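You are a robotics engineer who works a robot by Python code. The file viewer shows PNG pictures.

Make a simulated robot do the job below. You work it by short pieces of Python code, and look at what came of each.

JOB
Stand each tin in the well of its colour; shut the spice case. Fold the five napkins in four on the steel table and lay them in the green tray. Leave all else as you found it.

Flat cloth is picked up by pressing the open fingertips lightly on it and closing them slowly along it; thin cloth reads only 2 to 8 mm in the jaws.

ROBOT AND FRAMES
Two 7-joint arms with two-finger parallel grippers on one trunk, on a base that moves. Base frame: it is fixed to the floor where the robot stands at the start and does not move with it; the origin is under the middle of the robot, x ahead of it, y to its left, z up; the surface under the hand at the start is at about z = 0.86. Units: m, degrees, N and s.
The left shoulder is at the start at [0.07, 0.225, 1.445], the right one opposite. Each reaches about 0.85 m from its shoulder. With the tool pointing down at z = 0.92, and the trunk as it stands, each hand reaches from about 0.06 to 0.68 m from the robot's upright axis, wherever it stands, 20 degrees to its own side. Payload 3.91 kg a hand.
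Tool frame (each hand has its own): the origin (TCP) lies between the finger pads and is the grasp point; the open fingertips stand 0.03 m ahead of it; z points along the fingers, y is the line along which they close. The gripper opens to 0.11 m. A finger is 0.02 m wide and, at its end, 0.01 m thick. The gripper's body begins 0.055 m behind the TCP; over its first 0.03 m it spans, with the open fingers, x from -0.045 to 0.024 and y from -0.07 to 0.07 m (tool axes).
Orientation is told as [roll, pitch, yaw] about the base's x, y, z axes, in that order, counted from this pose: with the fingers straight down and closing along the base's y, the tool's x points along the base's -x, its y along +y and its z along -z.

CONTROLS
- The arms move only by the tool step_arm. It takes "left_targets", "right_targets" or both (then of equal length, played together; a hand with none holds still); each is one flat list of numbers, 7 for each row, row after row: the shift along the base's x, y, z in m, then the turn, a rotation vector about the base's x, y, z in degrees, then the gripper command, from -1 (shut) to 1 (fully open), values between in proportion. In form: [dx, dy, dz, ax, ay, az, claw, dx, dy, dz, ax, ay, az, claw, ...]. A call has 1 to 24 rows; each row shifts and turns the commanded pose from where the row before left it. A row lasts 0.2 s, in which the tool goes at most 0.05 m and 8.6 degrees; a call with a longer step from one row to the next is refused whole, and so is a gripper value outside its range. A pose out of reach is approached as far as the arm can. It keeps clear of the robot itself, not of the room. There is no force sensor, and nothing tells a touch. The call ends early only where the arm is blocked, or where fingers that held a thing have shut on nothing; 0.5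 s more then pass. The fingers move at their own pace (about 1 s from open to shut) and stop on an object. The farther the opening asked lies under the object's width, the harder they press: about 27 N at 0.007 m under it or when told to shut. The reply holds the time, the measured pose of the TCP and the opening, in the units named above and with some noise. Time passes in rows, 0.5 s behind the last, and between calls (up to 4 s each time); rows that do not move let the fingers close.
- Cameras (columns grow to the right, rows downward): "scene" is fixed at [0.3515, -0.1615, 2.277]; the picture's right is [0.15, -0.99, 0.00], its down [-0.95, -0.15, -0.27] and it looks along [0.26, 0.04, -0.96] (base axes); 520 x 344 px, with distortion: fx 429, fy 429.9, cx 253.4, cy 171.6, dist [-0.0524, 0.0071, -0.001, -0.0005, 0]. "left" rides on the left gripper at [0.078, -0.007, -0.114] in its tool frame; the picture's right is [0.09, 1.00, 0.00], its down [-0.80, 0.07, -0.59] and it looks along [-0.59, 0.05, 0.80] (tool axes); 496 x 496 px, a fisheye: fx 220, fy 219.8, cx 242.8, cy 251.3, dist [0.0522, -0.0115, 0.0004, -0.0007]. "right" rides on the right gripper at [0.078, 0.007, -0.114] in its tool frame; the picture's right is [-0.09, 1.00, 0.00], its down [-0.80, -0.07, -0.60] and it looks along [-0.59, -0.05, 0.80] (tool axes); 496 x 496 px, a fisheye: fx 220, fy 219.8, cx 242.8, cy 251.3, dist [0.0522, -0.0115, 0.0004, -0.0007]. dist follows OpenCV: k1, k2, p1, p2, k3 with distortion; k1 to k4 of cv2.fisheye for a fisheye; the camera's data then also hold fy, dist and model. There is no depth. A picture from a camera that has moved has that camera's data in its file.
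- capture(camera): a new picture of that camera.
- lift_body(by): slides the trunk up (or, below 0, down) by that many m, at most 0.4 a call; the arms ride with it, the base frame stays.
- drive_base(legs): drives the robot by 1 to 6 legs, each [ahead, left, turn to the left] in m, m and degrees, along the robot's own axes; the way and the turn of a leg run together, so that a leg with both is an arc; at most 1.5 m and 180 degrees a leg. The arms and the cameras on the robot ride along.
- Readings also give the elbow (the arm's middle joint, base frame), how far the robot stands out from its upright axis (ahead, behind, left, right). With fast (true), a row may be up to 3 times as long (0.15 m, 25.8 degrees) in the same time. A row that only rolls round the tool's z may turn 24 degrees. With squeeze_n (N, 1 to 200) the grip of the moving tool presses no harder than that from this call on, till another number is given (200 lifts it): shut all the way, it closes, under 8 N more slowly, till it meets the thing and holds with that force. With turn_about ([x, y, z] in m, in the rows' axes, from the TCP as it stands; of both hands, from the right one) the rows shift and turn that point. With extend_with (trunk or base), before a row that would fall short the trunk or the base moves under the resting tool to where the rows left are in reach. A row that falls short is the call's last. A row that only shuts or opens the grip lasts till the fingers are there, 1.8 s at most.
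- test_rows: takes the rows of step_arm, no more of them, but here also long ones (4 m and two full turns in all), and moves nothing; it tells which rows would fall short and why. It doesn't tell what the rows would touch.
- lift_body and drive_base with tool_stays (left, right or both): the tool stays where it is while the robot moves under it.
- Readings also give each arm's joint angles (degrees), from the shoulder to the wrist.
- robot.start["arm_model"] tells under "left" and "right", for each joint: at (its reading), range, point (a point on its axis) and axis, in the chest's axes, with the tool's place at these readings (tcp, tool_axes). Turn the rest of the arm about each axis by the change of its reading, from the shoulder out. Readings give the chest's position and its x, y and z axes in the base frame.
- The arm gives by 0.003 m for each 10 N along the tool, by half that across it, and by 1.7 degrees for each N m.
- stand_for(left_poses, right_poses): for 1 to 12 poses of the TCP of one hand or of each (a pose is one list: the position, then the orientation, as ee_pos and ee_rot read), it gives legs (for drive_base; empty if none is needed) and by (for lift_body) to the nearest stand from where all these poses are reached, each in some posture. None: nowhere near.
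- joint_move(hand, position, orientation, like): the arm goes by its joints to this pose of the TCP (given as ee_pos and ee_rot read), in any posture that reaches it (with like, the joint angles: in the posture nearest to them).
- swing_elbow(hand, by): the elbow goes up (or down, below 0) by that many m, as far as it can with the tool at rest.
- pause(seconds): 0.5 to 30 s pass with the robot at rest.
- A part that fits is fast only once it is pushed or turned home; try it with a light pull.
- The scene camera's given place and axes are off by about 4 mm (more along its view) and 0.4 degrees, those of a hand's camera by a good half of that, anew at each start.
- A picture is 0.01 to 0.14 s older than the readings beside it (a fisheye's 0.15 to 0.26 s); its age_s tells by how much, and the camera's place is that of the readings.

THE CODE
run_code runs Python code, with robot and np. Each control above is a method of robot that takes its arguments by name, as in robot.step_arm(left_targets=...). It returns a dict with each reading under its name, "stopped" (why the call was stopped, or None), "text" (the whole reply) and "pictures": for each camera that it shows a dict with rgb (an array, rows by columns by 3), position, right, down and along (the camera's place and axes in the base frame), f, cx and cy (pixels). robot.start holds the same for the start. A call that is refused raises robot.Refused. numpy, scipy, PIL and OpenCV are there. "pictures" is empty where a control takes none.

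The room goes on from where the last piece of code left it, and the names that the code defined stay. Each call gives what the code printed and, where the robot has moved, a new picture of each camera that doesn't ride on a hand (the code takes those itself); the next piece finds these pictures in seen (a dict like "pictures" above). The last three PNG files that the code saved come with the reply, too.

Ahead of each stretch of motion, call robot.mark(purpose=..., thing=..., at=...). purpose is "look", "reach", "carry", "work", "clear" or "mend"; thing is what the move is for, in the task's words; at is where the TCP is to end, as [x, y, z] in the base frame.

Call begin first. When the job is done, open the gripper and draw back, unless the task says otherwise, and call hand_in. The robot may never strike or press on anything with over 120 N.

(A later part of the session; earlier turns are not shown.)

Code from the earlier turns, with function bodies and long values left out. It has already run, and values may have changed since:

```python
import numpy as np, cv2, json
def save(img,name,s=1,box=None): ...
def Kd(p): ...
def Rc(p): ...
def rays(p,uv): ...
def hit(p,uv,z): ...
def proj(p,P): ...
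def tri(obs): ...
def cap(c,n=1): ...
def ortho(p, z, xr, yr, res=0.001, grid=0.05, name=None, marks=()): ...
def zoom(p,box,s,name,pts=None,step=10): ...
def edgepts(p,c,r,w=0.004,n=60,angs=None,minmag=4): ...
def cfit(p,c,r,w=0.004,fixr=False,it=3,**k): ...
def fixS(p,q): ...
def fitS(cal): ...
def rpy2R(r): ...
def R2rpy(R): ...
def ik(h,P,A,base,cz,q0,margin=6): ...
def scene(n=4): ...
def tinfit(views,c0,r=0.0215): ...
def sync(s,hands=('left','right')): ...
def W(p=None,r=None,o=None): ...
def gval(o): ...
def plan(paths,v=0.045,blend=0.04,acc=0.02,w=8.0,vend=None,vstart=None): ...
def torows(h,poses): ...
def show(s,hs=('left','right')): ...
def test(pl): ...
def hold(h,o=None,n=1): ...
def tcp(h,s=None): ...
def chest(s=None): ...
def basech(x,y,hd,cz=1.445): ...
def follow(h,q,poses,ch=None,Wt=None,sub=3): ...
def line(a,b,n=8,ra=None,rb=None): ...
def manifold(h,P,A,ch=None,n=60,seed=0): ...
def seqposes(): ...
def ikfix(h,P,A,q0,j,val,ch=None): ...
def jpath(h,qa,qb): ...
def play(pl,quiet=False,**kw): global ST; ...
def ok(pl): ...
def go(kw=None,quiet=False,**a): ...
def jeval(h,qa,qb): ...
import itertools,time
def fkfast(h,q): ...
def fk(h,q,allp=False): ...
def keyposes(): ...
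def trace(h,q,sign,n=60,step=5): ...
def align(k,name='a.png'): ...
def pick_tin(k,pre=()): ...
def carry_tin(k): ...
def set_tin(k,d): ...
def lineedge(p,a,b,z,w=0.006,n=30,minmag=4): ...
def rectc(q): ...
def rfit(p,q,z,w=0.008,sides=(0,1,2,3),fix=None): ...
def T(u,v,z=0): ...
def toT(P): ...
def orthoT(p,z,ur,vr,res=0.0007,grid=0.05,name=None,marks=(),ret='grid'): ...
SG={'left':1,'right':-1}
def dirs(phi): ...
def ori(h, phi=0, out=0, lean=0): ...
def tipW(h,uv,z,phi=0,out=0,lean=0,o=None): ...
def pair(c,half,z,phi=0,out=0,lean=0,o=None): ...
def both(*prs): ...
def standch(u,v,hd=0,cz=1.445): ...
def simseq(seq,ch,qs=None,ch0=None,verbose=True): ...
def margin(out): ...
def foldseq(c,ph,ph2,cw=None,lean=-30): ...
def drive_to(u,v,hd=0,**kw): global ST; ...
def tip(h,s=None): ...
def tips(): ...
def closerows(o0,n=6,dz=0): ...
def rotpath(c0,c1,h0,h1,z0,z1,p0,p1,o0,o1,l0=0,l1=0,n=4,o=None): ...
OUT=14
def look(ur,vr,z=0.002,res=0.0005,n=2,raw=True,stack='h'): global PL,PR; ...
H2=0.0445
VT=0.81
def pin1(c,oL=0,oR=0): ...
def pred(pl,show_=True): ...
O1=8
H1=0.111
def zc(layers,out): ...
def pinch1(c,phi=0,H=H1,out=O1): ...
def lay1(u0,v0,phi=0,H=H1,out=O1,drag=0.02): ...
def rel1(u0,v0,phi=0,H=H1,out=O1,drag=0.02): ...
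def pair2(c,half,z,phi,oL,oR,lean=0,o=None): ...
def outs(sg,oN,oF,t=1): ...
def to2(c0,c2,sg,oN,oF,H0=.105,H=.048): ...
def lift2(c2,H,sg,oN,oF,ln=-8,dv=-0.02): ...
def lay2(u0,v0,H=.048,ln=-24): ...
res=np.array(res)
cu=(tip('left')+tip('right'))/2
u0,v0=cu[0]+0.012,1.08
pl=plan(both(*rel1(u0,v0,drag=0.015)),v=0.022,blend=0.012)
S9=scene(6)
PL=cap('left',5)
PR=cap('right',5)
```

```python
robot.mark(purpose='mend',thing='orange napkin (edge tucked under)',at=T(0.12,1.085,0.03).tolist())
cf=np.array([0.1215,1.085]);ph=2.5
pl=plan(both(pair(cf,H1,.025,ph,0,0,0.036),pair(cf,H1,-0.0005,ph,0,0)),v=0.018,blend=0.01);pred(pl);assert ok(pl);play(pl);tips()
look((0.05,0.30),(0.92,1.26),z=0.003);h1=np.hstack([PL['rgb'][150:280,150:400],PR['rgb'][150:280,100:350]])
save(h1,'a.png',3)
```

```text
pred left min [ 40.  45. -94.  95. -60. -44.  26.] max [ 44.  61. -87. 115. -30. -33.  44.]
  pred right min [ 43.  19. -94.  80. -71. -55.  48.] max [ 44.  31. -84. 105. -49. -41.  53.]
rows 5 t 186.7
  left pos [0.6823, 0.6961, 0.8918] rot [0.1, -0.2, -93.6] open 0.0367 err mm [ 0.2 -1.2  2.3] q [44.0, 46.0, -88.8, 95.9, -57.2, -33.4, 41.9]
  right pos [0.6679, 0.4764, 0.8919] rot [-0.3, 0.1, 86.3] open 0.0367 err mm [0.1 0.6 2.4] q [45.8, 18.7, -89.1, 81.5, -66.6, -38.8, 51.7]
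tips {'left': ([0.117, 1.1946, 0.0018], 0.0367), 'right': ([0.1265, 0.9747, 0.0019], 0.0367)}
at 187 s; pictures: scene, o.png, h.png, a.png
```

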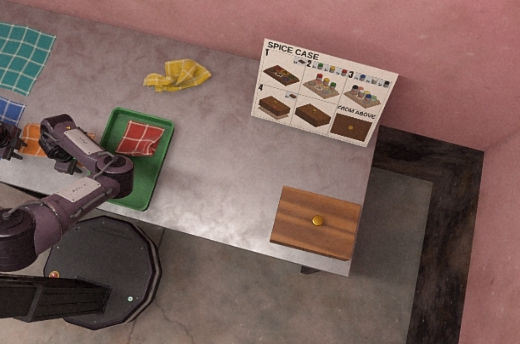

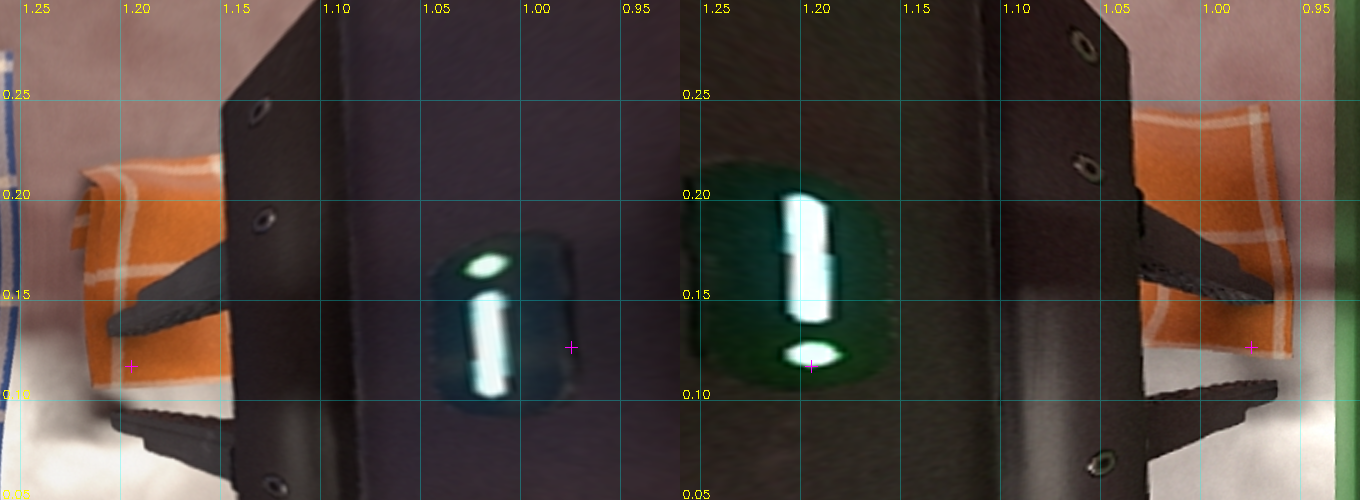

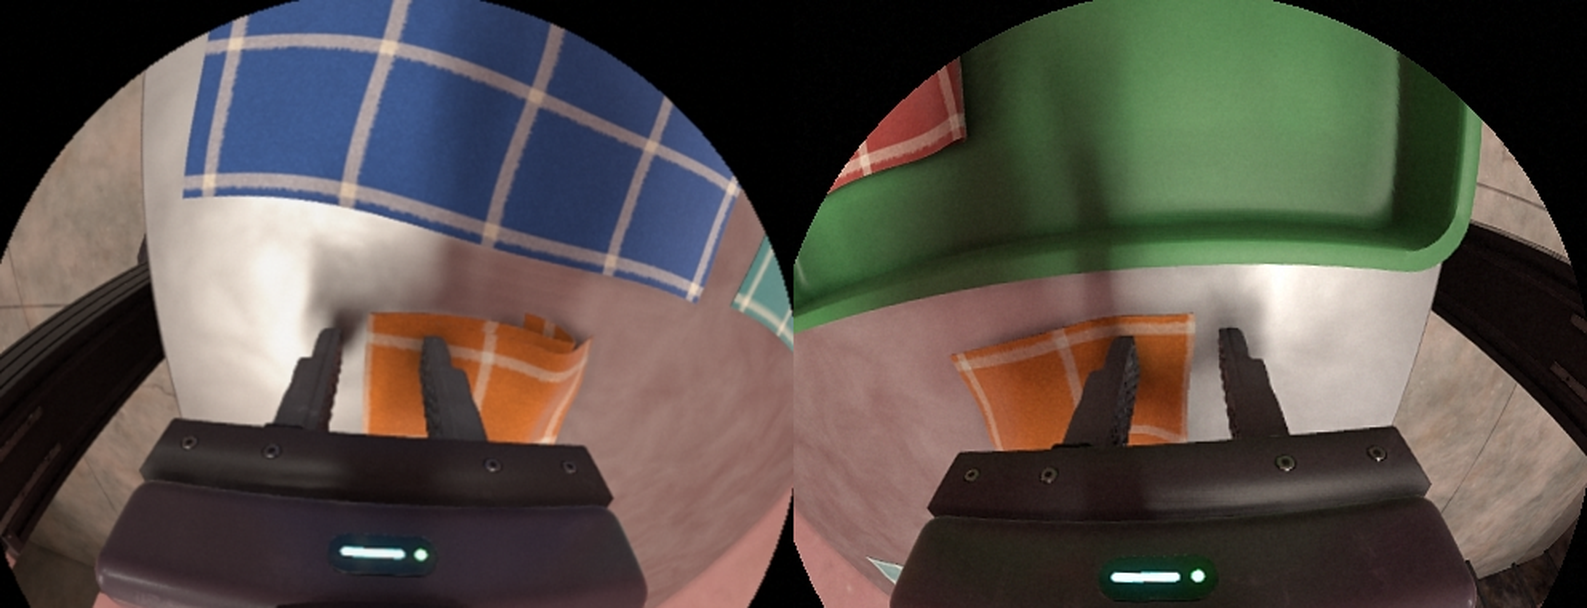

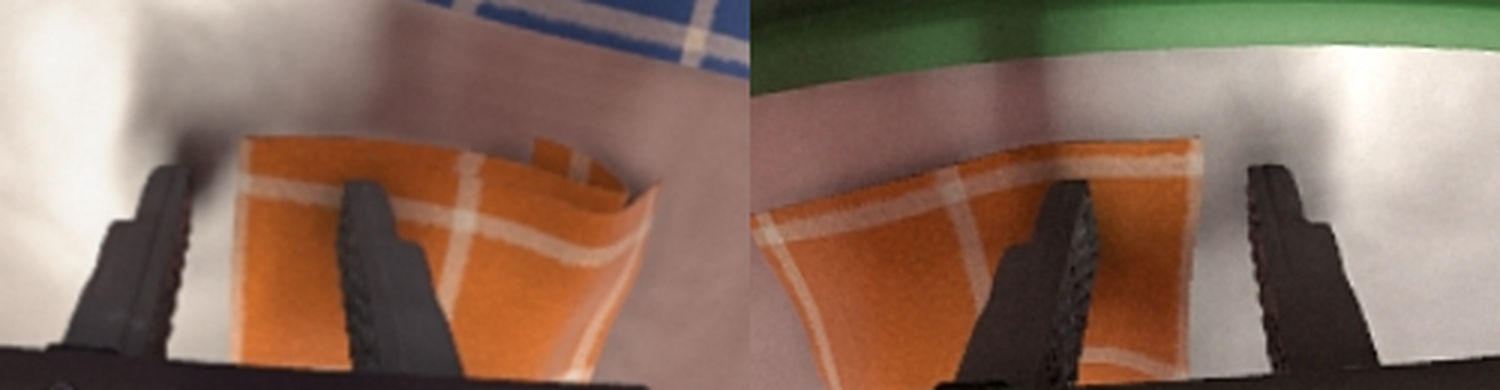

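```python
play(closerows(0.036,4),squeeze_n=25);tips()
look((0.05,0.30),(0.92,1.26),z=0.003);h1=np.hstack([PL['rgb'][150:280,150:400],PR['rgb'][150:280,100:350]])
save(h1,'a.png',3)
```

```text
rows 5 t 189.5
  left pos [0.6832, 0.6959, 0.8918] rot [0.3, 0.0, -93.7] open 0.0 err mm [ 1.1 -1.4  2.3] q [44.0, 45.9, -88.7, 96.0, -57.3, -33.7, 41.9]
  right pos [0.6688, 0.4761, 0.8919] rot [-0.1, 0.0, 86.3] open 0.0 err mm [1.  0.3 2.4] q [45.8, 18.8, -89.0, 81.5, -66.6, -38.6, 51.5]
tips {'left': ([0.118, 1.1946, 0.0018], 0.0), 'right': ([0.1273, 0.9746, 0.0019], 0.0)}
at 190 s; pictures: scene, o.png, h.png, a.png
```

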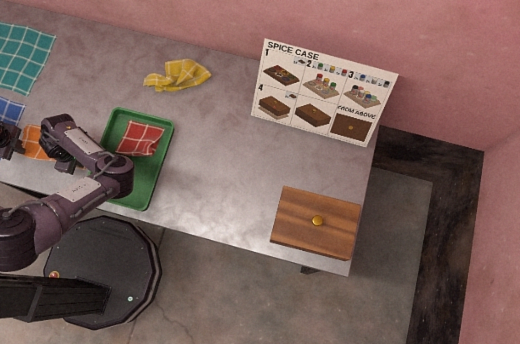

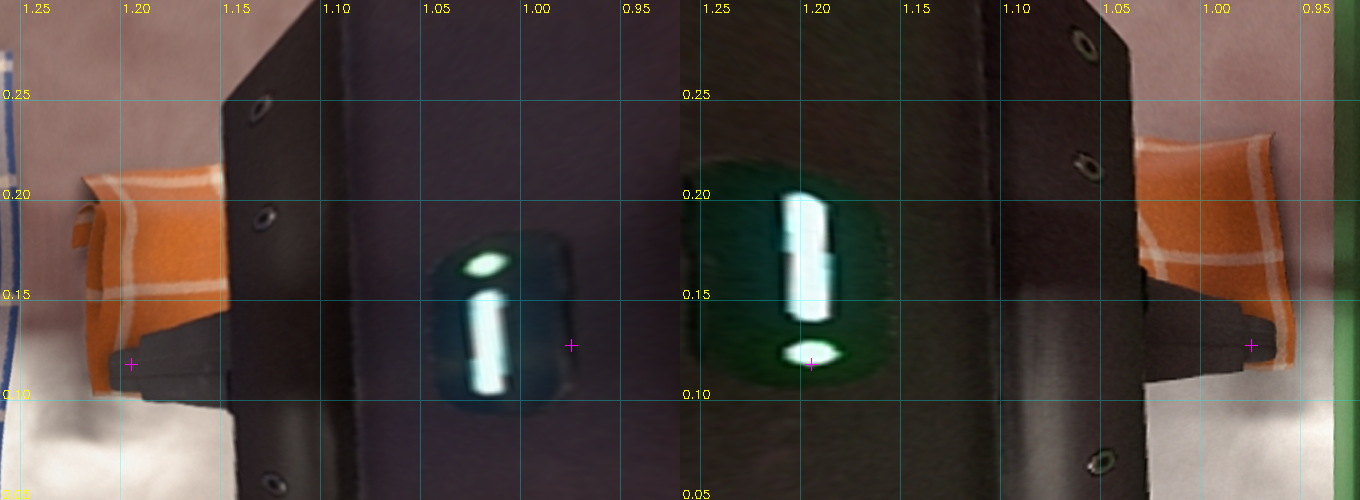

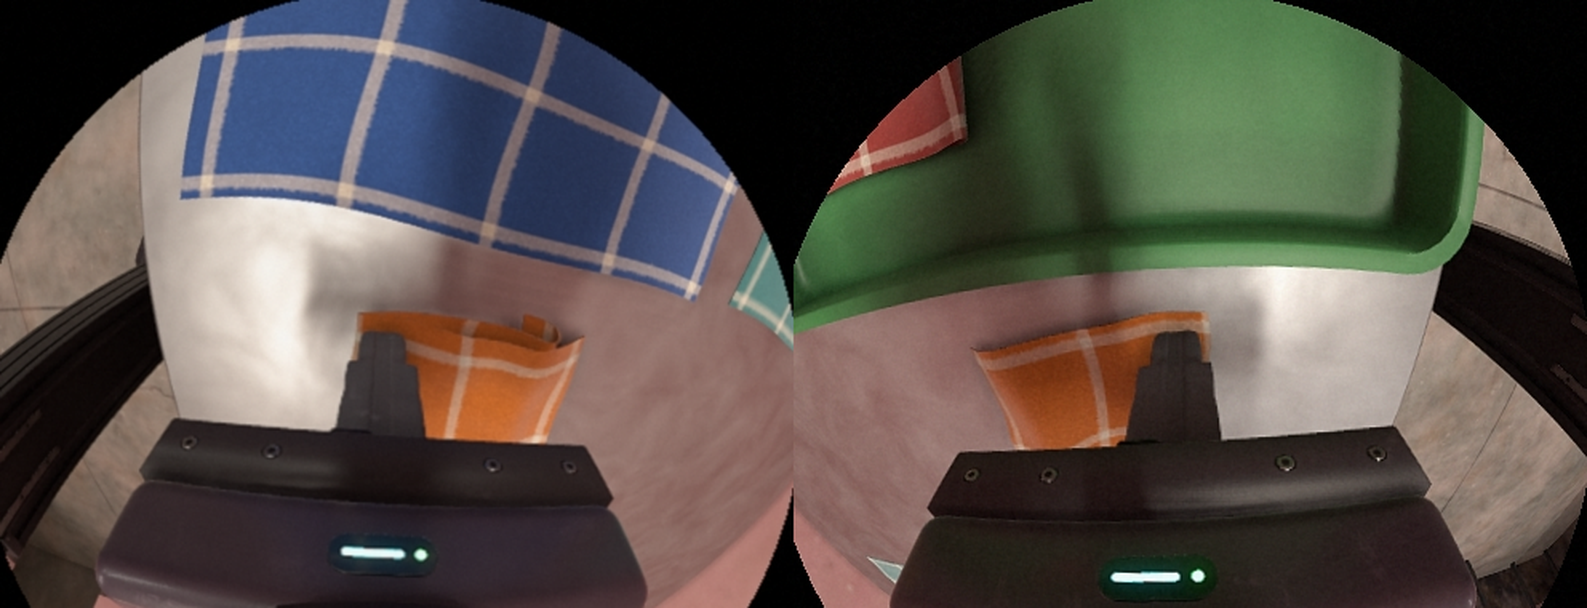

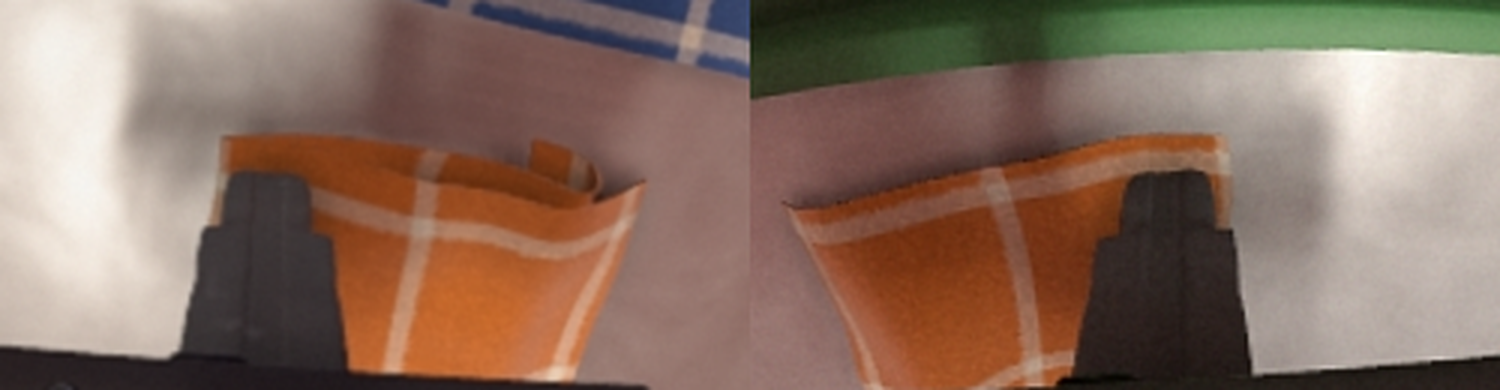

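```python
robot.mark(purpose='mend',thing='orange napkin (edge tucked under)',at=T(0.075,1.085,0.03).tolist())
pl=plan(both(pair(cf-[0.045,0],H1,-0.0002,ph,0,0)),v=0.01);pred(pl);assert ok(pl);play(pl);tips()
look((0.0,0.25),(0.92,1.26),z=0.003);h1=np.hstack([PL['rgb'][150:280,150:400],PR['rgb'][150:280,100:350]])
save(h1,'a.png',3)
```

```text
pred left min [ 41.  46. -91.  96. -57. -37.  42.] max [ 43.  49. -89. 102. -54. -34.  43.]
  pred right min [ 43.  19. -91.  81. -66. -42.  52.] max [ 45.  21. -89.  87. -66. -39.  55.]
rows 5 t 191.0
  left pos [0.6384, 0.7009, 0.8918] rot [0.4, 0.0, -93.8] open 0.0 err mm [ 1.  -1.3  2. ] q [40.5, 49.6, -90.3, 103.0, -54.3, -38.0, 43.1]
  right pos [0.6238, 0.4813, 0.892] rot [-0.1, 0.0, 86.3] open 0.0 err mm [0.7 0.7 2.2] q [42.6, 21.0, -90.3, 88.6, -67.0, -43.1, 56.2]
tips {'left': ([0.073, 1.1948, 0.0018], 0.0), 'right': ([0.082, 0.9749, 0.002], 0.0)}
at 191 s; pictures: scene, o.png, h.png, a.png
```

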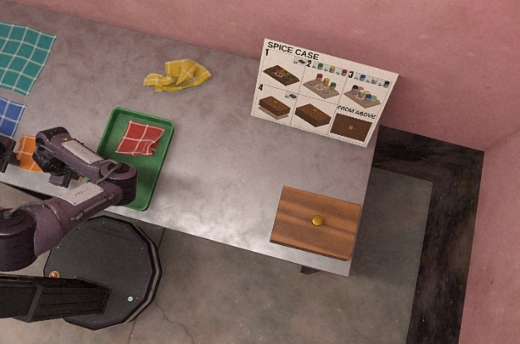

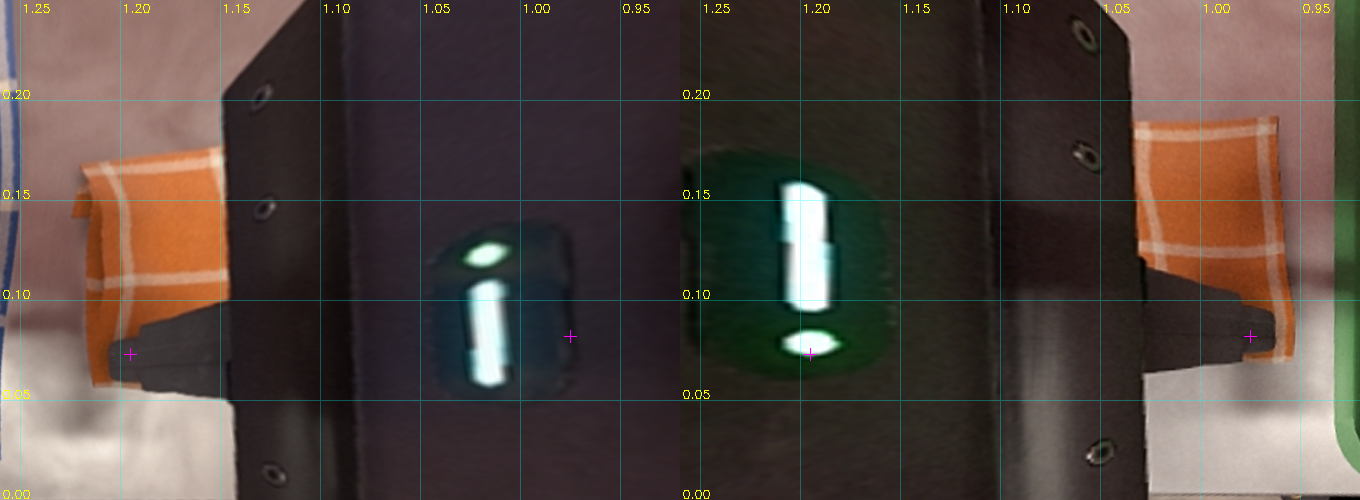

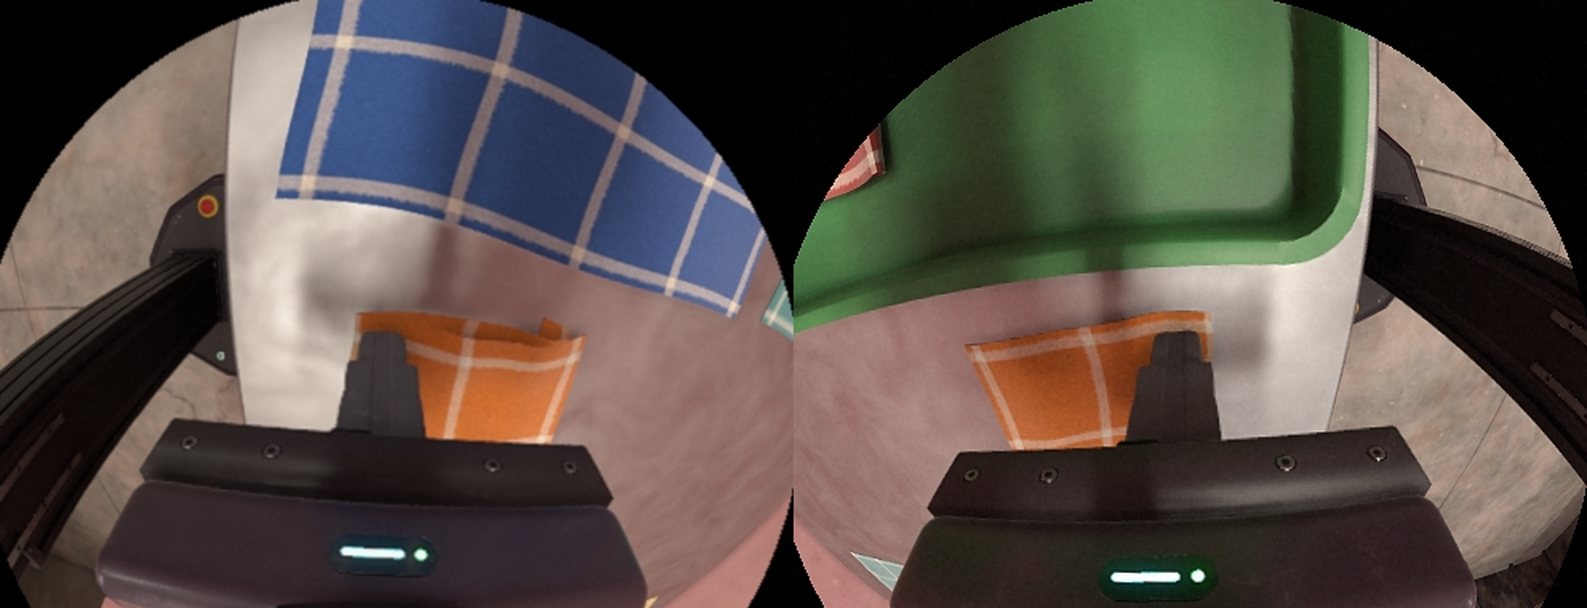

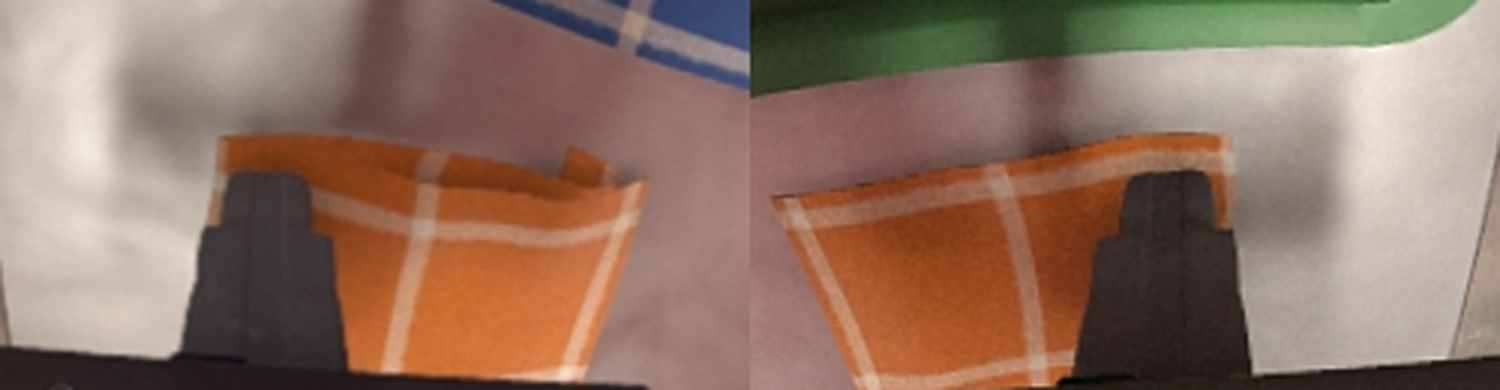

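```python
cf=np.array([0.0975,1.085]);ph=2.6
robot.mark(purpose='mend',thing='orange napkin (edge tucked under)',at=T(*cf,0.03).tolist())
go(**both(pair([0.078,1.085],H1,.016,ph,0,0,0.0),pair([0.088,1.085],H1,.022,ph,0,0,0.05)),v=0.008,blend=0.005,quiet=True)
go(**both(pair(cf,H1,.018,ph,0,0,0.05),pair(cf,H1,0.0,ph,0,0)),v=0.008,blend=0.005);
look((0.0,0.25),(0.92,1.26),z=0.003);h1=np.hstack([PL['rgb'][150:280,150:400],PR['rgb'][150:280,100:350]])
play(closerows(0.05,6),squeeze_n=25);tips()
look((0.0,0.25),(0.92,1.26),z=0.003);h2=np.hstack([PL['rgb'][150:280,150:400],PR['rgb'][150:280,100:350]])
save(np.vstack([h1,h2]),'a.png',3)
```

```text
rows 4 t 193.7
  left pos [0.6586, 0.699, 0.8918] rot [0.1, -0.1, -93.7] open 0.0506 err mm [ 0.5 -0.9  1.8] q [41.5, 48.0, -88.7, 99.8, -56.1, -35.9, 42.3]
  right pos [0.6452, 0.4789, 0.892] rot [0.0, 0.2, 86.3] open 0.0504 err mm [1.1 0.6 2. ] q [43.8, 19.9, -89.1, 85.1, -67.2, -41.2, 53.8]
rows 7 t 197.4
  left pos [0.6589, 0.6987, 0.8919] rot [0.2, -0.2, -93.5] open 0.0119 err mm [ 0.8 -1.2  1.9] q [41.4, 48.1, -88.5, 99.8, -56.1, -35.9, 42.5]
  right pos [0.6449, 0.4789, 0.892] rot [-0.2, 0.0, 86.5] open 0.0119 err mm [0.8 0.6 2. ] q [43.7, 20.1, -89.1, 85.4, -66.9, -41.3, 53.5]
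tips {'left': ([0.0935, 1.1947, 0.0019], 0.0119), 'right': ([0.1033, 0.9748, 0.002], 0.0119)}
at 198 s; pictures: scene, o.png, h.png, a.png
```

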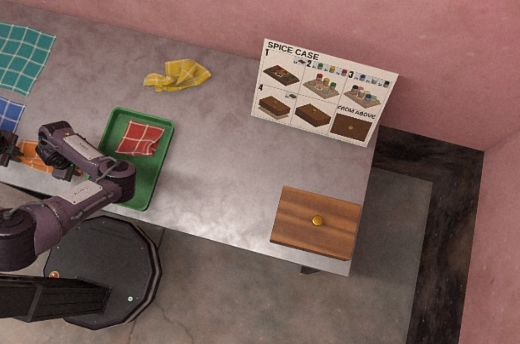

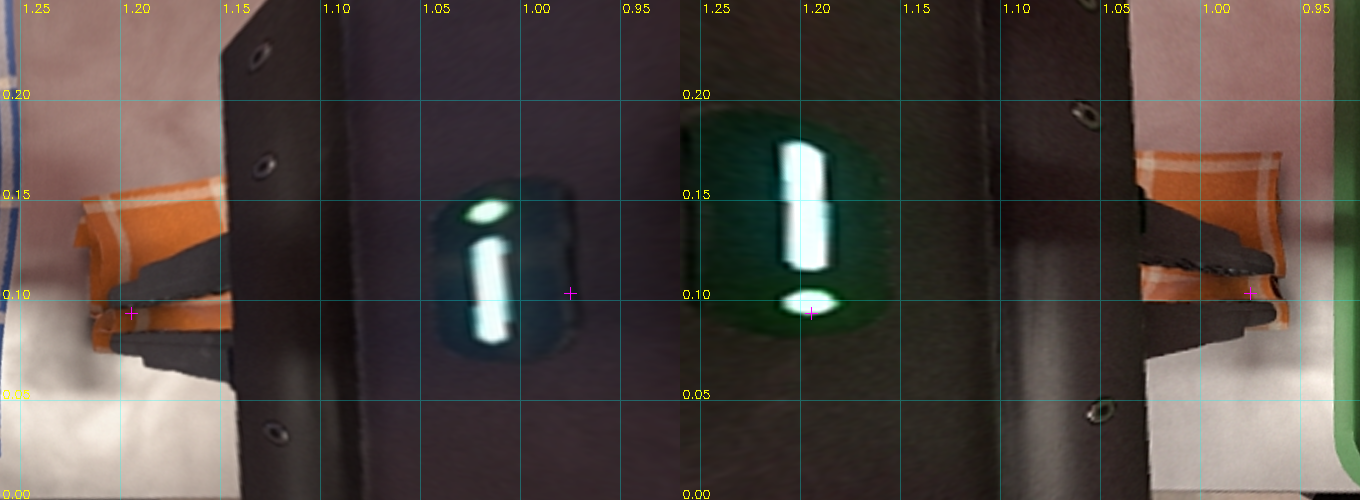

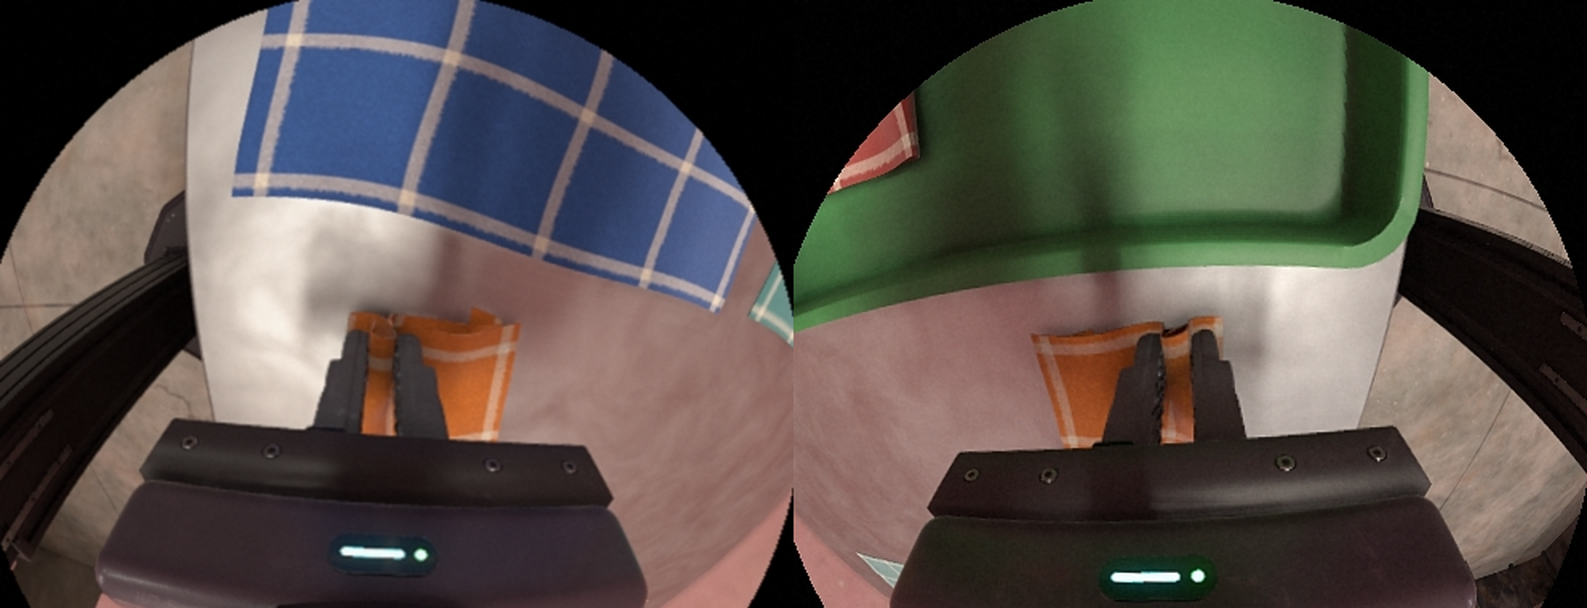

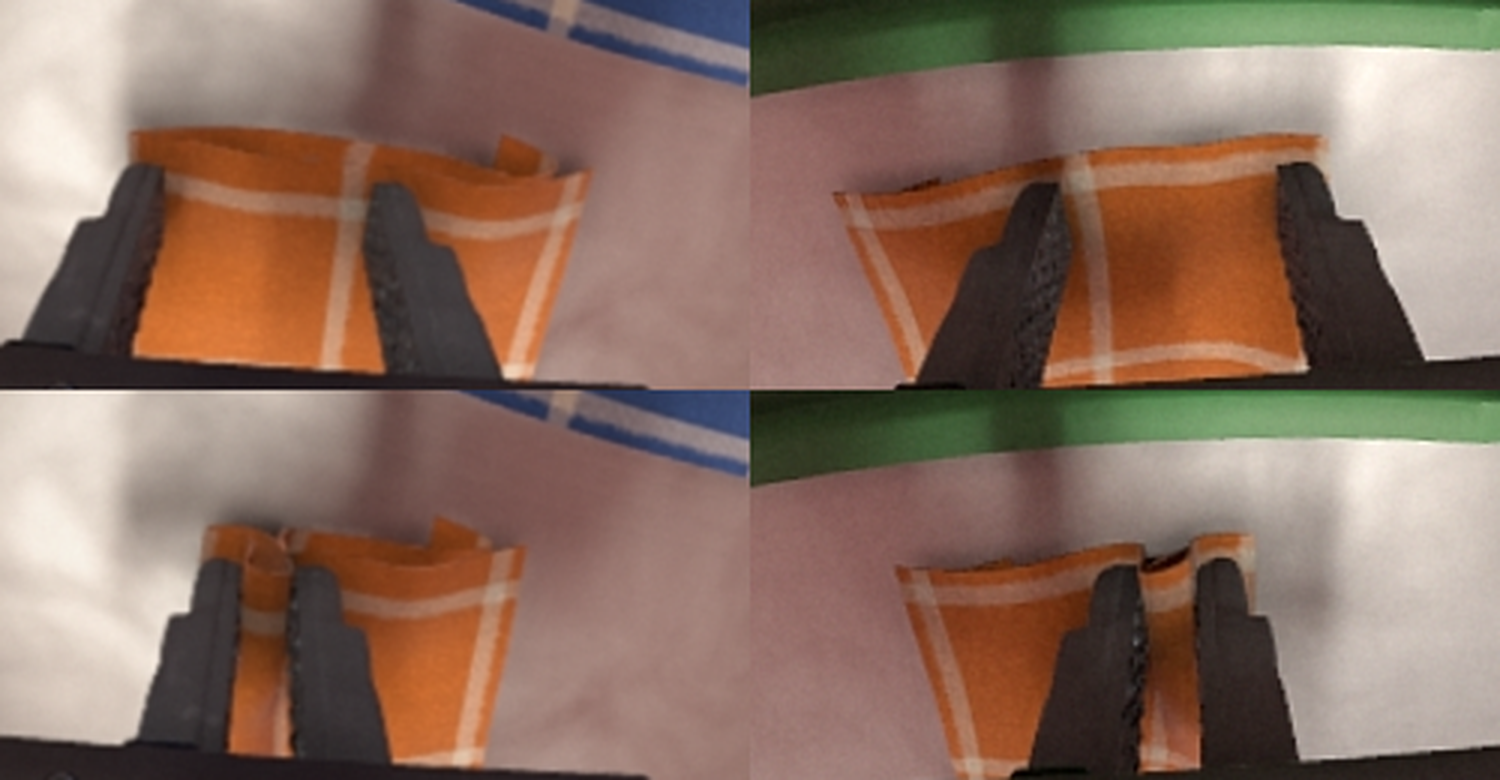

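```python
s=play({h:hold(h,0.0,2) for h in SG});print(s['text'][-700:])
look((0.0,0.25),(0.92,1.26),z=0.003);h2=np.hstack([PL['rgb'][150:280,150:400],PR['rgb'][150:280,100:350]]);save(h2,'a.png',3)
```

```text
rows 2 t 198.1
  left pos [0.6589, 0.6986, 0.8919] rot [0.2, -0.1, -93.4] open 0.0119 err mm [ 0.8 -1.3  1.9] q [41.4, 48.0, -88.5, 99.8, -56.2, -36.0, 42.6]
  right pos [0.6449, 0.479, 0.892] rot [-0.2, 0.0, 86.5] open 0.0119 err mm [0.8 0.7 2. ] q [43.7, 20.1, -89.1, 85.4, -66.9, -41.3, 53.5]
]
left_opening: 0.0119
left_joint angles: [41.4, 48.0, -88.5, 99.8, -56.2, -36.0, 42.6]
left_elbow: [0.578, 0.954, 1.283]
right_ee_pos: [0.6449, 0.479, 0.892]
right_ee_rot: [-0.2, 0.0, 86.5]
right_opening: 0.0119
right_joint angles: [43.7, 20.1, -89.1, 85.4, -66.9, -41.3, 53.5]
right_elbow: [0.555, 0.208, 1.236]
left joints allow a turn about the tool's z of: [240.0, -300.0]
right joints allow a turn about the tool's z of: [290.0, -260.0]
trunk travel left (down, up): [-0.938, 0.002]
robot x, y, heading: [0.3204, 0.5445, -5.9]
stands out: [0.44, 0.26, 0.5, 0.37]
chest position: [0.3233, 0.5447, 1.4439]
chest axes: [[0.9944, -0.1058, -0.0025], [0.1058, 0.9944, -0.0007], [0.0026, 0.0004, 1.0]]
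at 198 s; pictures: scene, o.png, h.png, a.png
```

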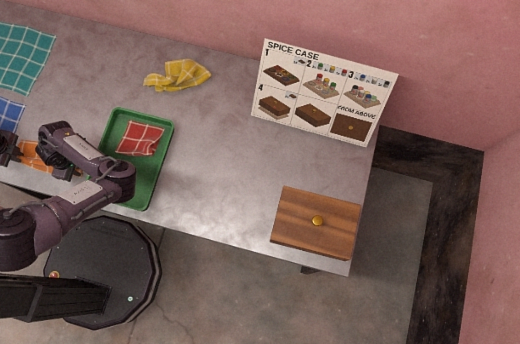

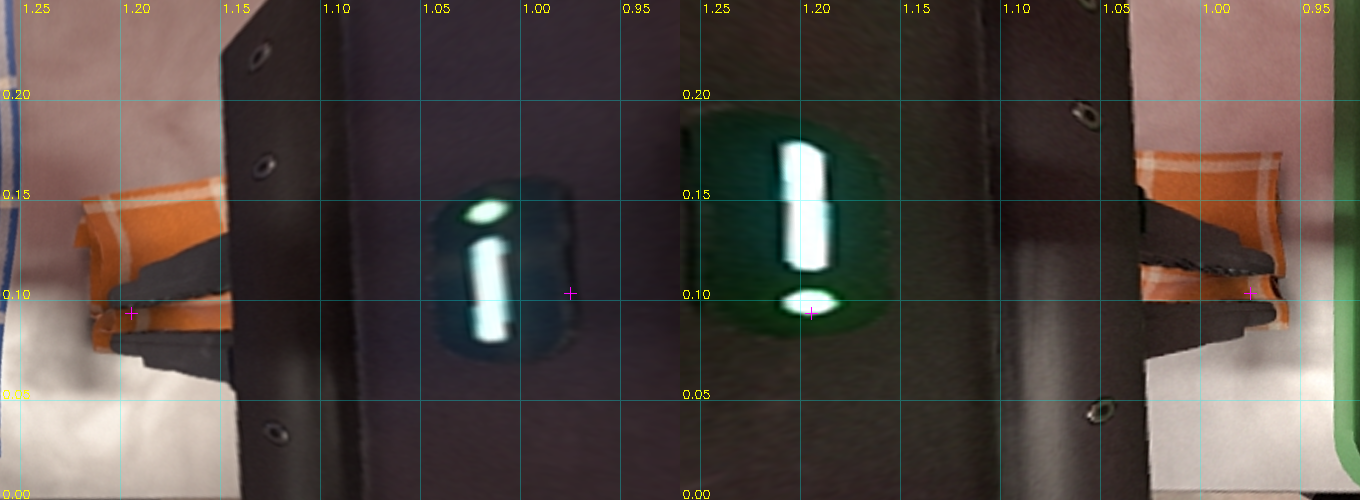

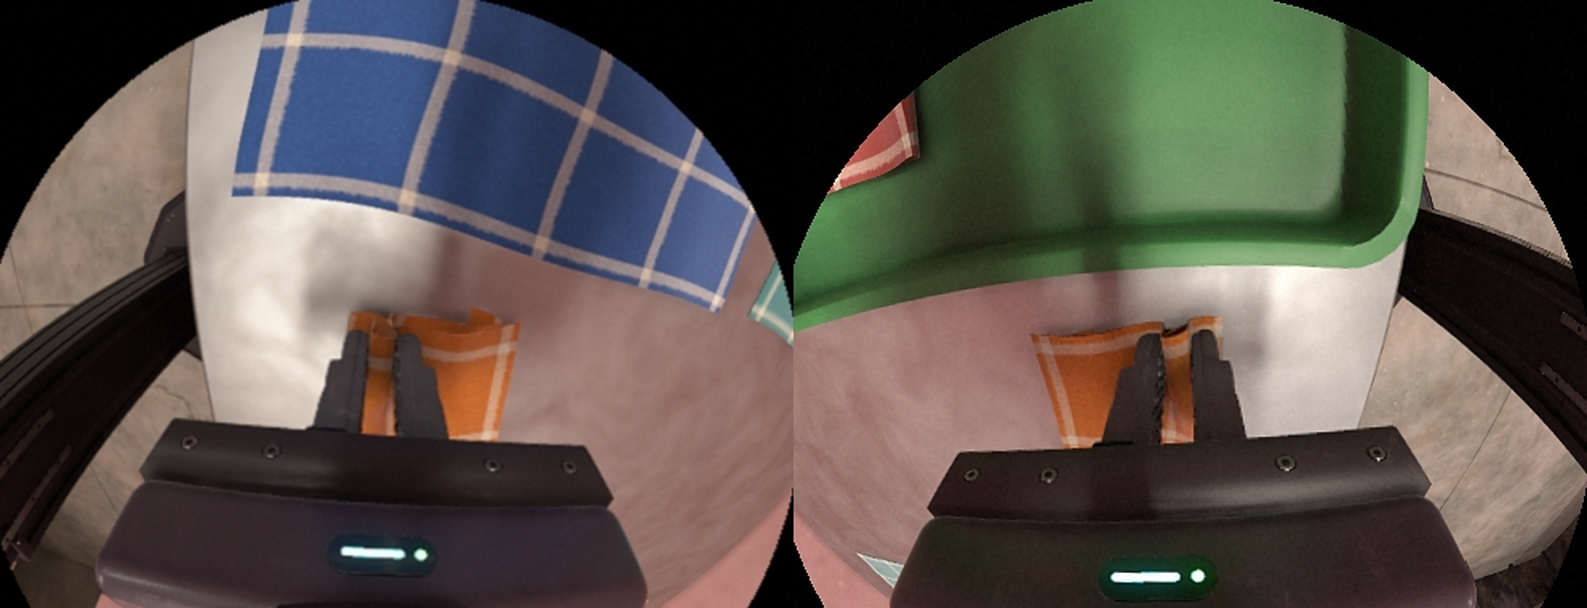

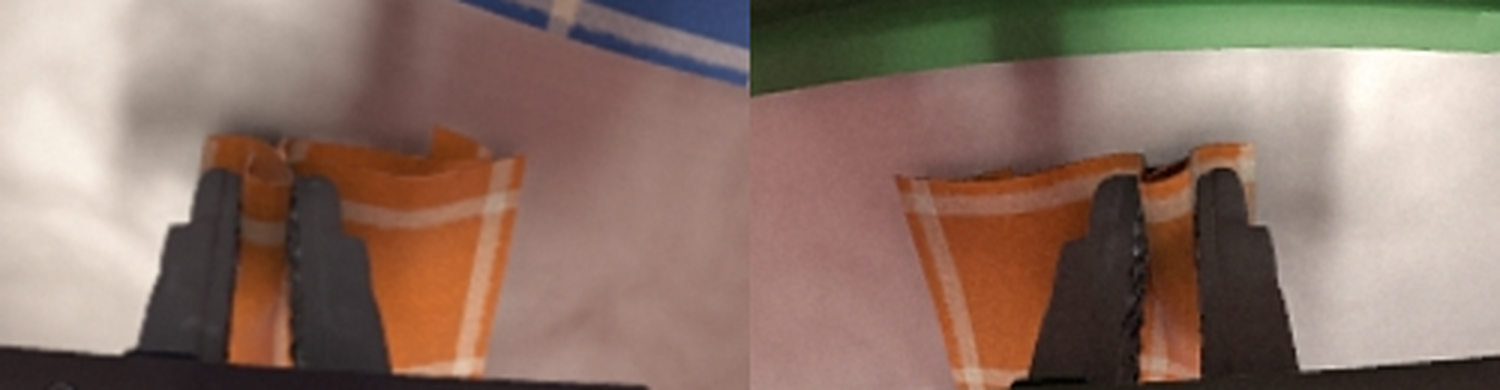

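```python
pl=plan(both(pair(cf+[0.03,0],H1,.045,1,0,0),pair(cf+[0.11,-0.003],H1,.095,0,0,0),pair(cf+[0.165,-0.005],H1,.10,0,0,0)),v=0.022);pred(pl);assert ok(pl);play(pl,squeeze_n=200);tips()
look((0.15,0.35),(0.92,1.26),z=0.003);h2=np.hstack([PL['rgb'][120:280,120:370],PR['rgb'][120:280,120:370]]);save(h2,'a.png',3)
```

```text
pred left min [ 43.  35. -87.  78. -76. -35.  38.] max [ 60.  48. -80. 100. -59. -22.  45.]
  pred right min [ 45.  12. -88.  64. -82. -40.  47.] max [ 60.  20. -79.  86. -69. -28.  59.]
rows 11 t 201.5
  left pos [0.8271, 0.6763, 0.989] rot [-0.1, 0.0, -96.4] open 0.0117 err mm [ 0.5 -0.4 -1. ] q [63.2, 36.4, -85.3, 80.7, -74.7, -19.2, 40.5]
  right pos [0.8038, 0.4558, 0.9897] rot [0.0, 0.0, 83.7] open 0.0119 err mm [ 1.2 -0.2 -0.3] q [69.0, 13.4, -94.2, 69.8, -74.0, -16.2, 55.1]
tips {'left': ([0.263, 1.1907, 0.099], 0.0117), 'right': ([0.2637, 0.9689, 0.0997], 0.0119)}
at 202 s; pictures: scene, o.png, h.png, a.png
```

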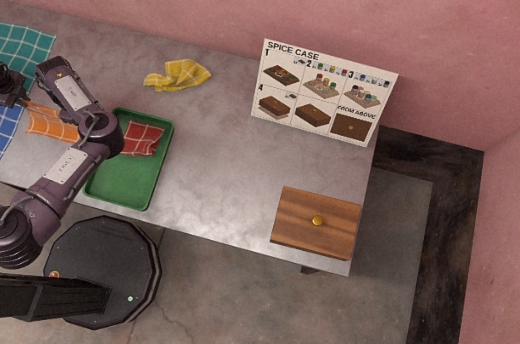

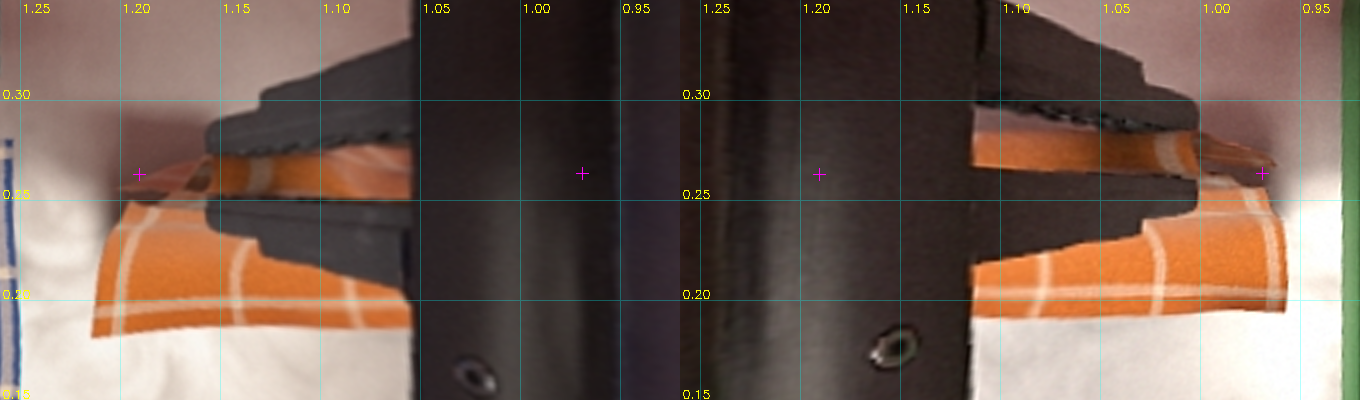

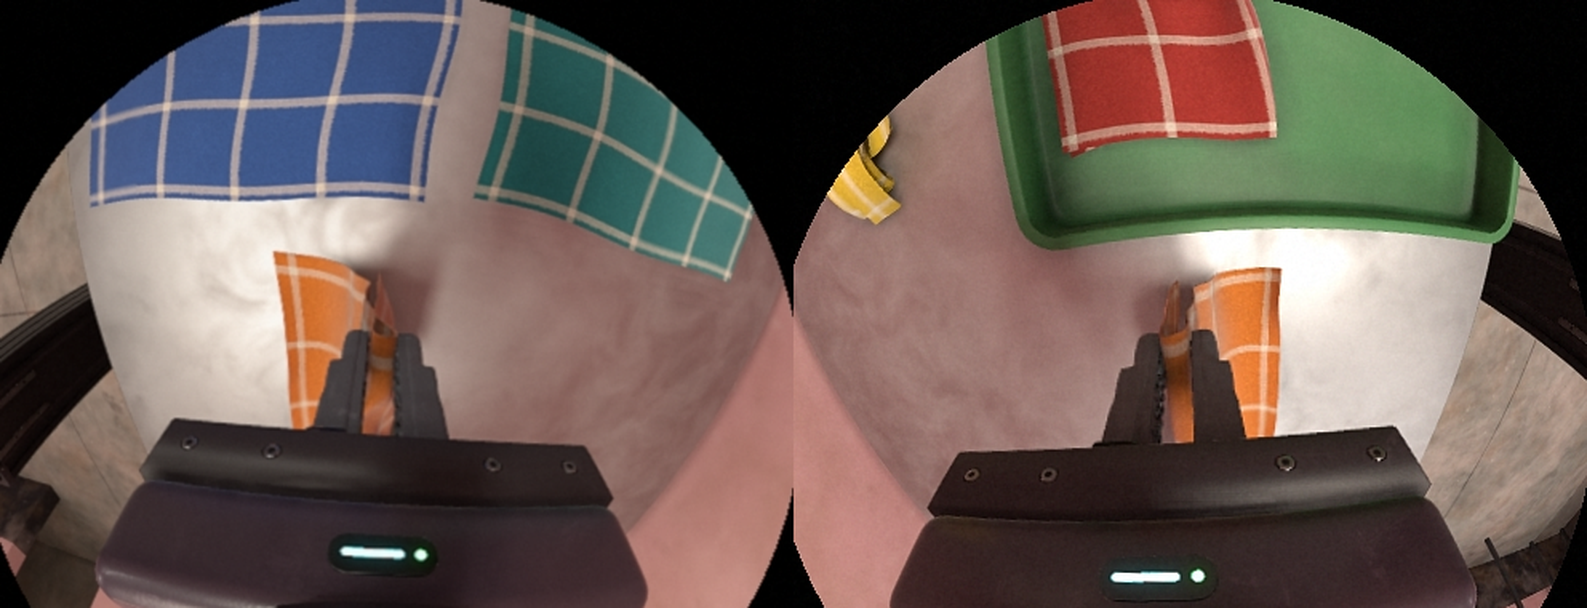

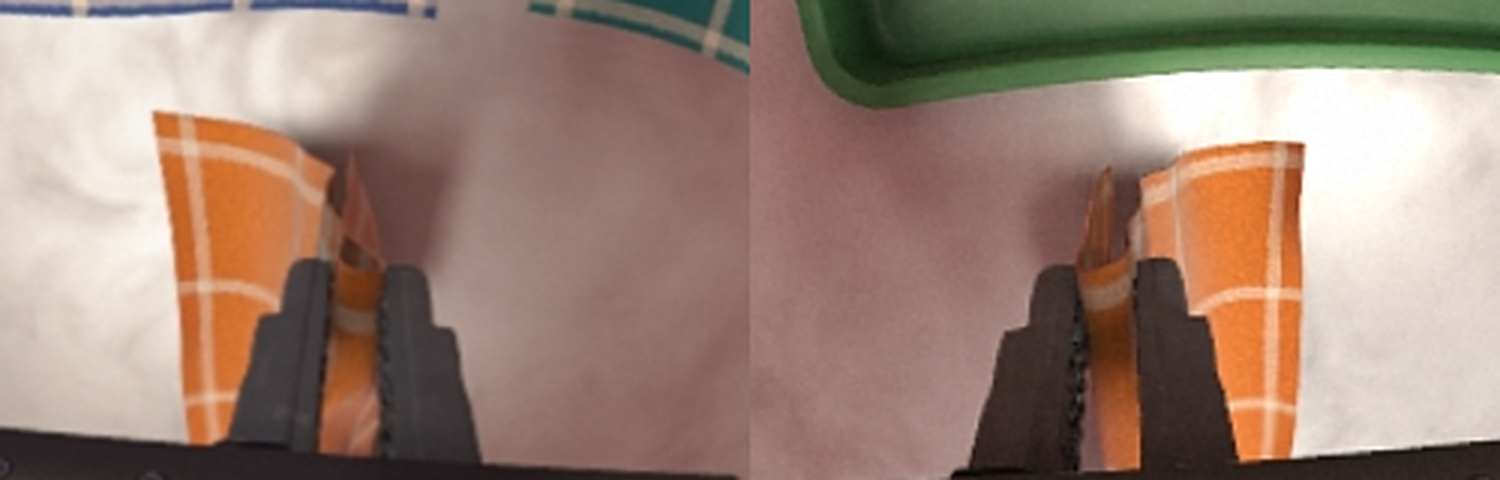

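```python
v0=1.083
robot.mark(purpose='mend',thing='orange napkin (lay it flat again)',at=T(0.30,v0,0.03).tolist())
pl=plan(both(pair([0.272,v0],H1,.074,0,0,0),pair([0.243,v0],H1,.058,0,0,0),pair([0.245,v0],H1,.04,0,0,0)),v=0.014,blend=0.006);pred(pl);assert ok(pl);play(pl);tips()
look((0.1,0.40),(0.92,1.26),z=0.003);h2=np.hstack([PL['rgb'][120:280,120:370],PR['rgb'][120:280,120:370]]);save(h2,'a.png',3)
```

```text
pred left min [ 58.  34. -88.  74. -73. -21.  36.] max [ 63.  36. -86.  78. -66. -19.  38.]
  pred right min [ 63.  10. -98.  62. -72. -18.  51.] max [ 68.  11. -95.  66. -66. -15.  53.]
rows 6 t 203.7
  left pos [0.8102, 0.6818, 0.9291] rot [-0.1, 0.0, -96.4] open 0.0119 err mm [ 0.7  0.2 -0.9] q [57.5, 35.3, -87.8, 76.3, -66.3, -21.3, 35.7]
  right pos [0.7869, 0.4602, 0.9298] rot [0.0, 0.0, 83.7] open 0.0119 err mm [ 1.4 -0.7 -0.2] q [63.2, 11.3, -97.3, 64.5, -66.8, -18.4, 51.4]
tips {'left': ([0.2456, 1.1943, 0.0391], 0.0119), 'right': ([0.2464, 0.9715, 0.0398], 0.0119)}
at 204 s; pictures: scene, o.png, h.png, a.png
```

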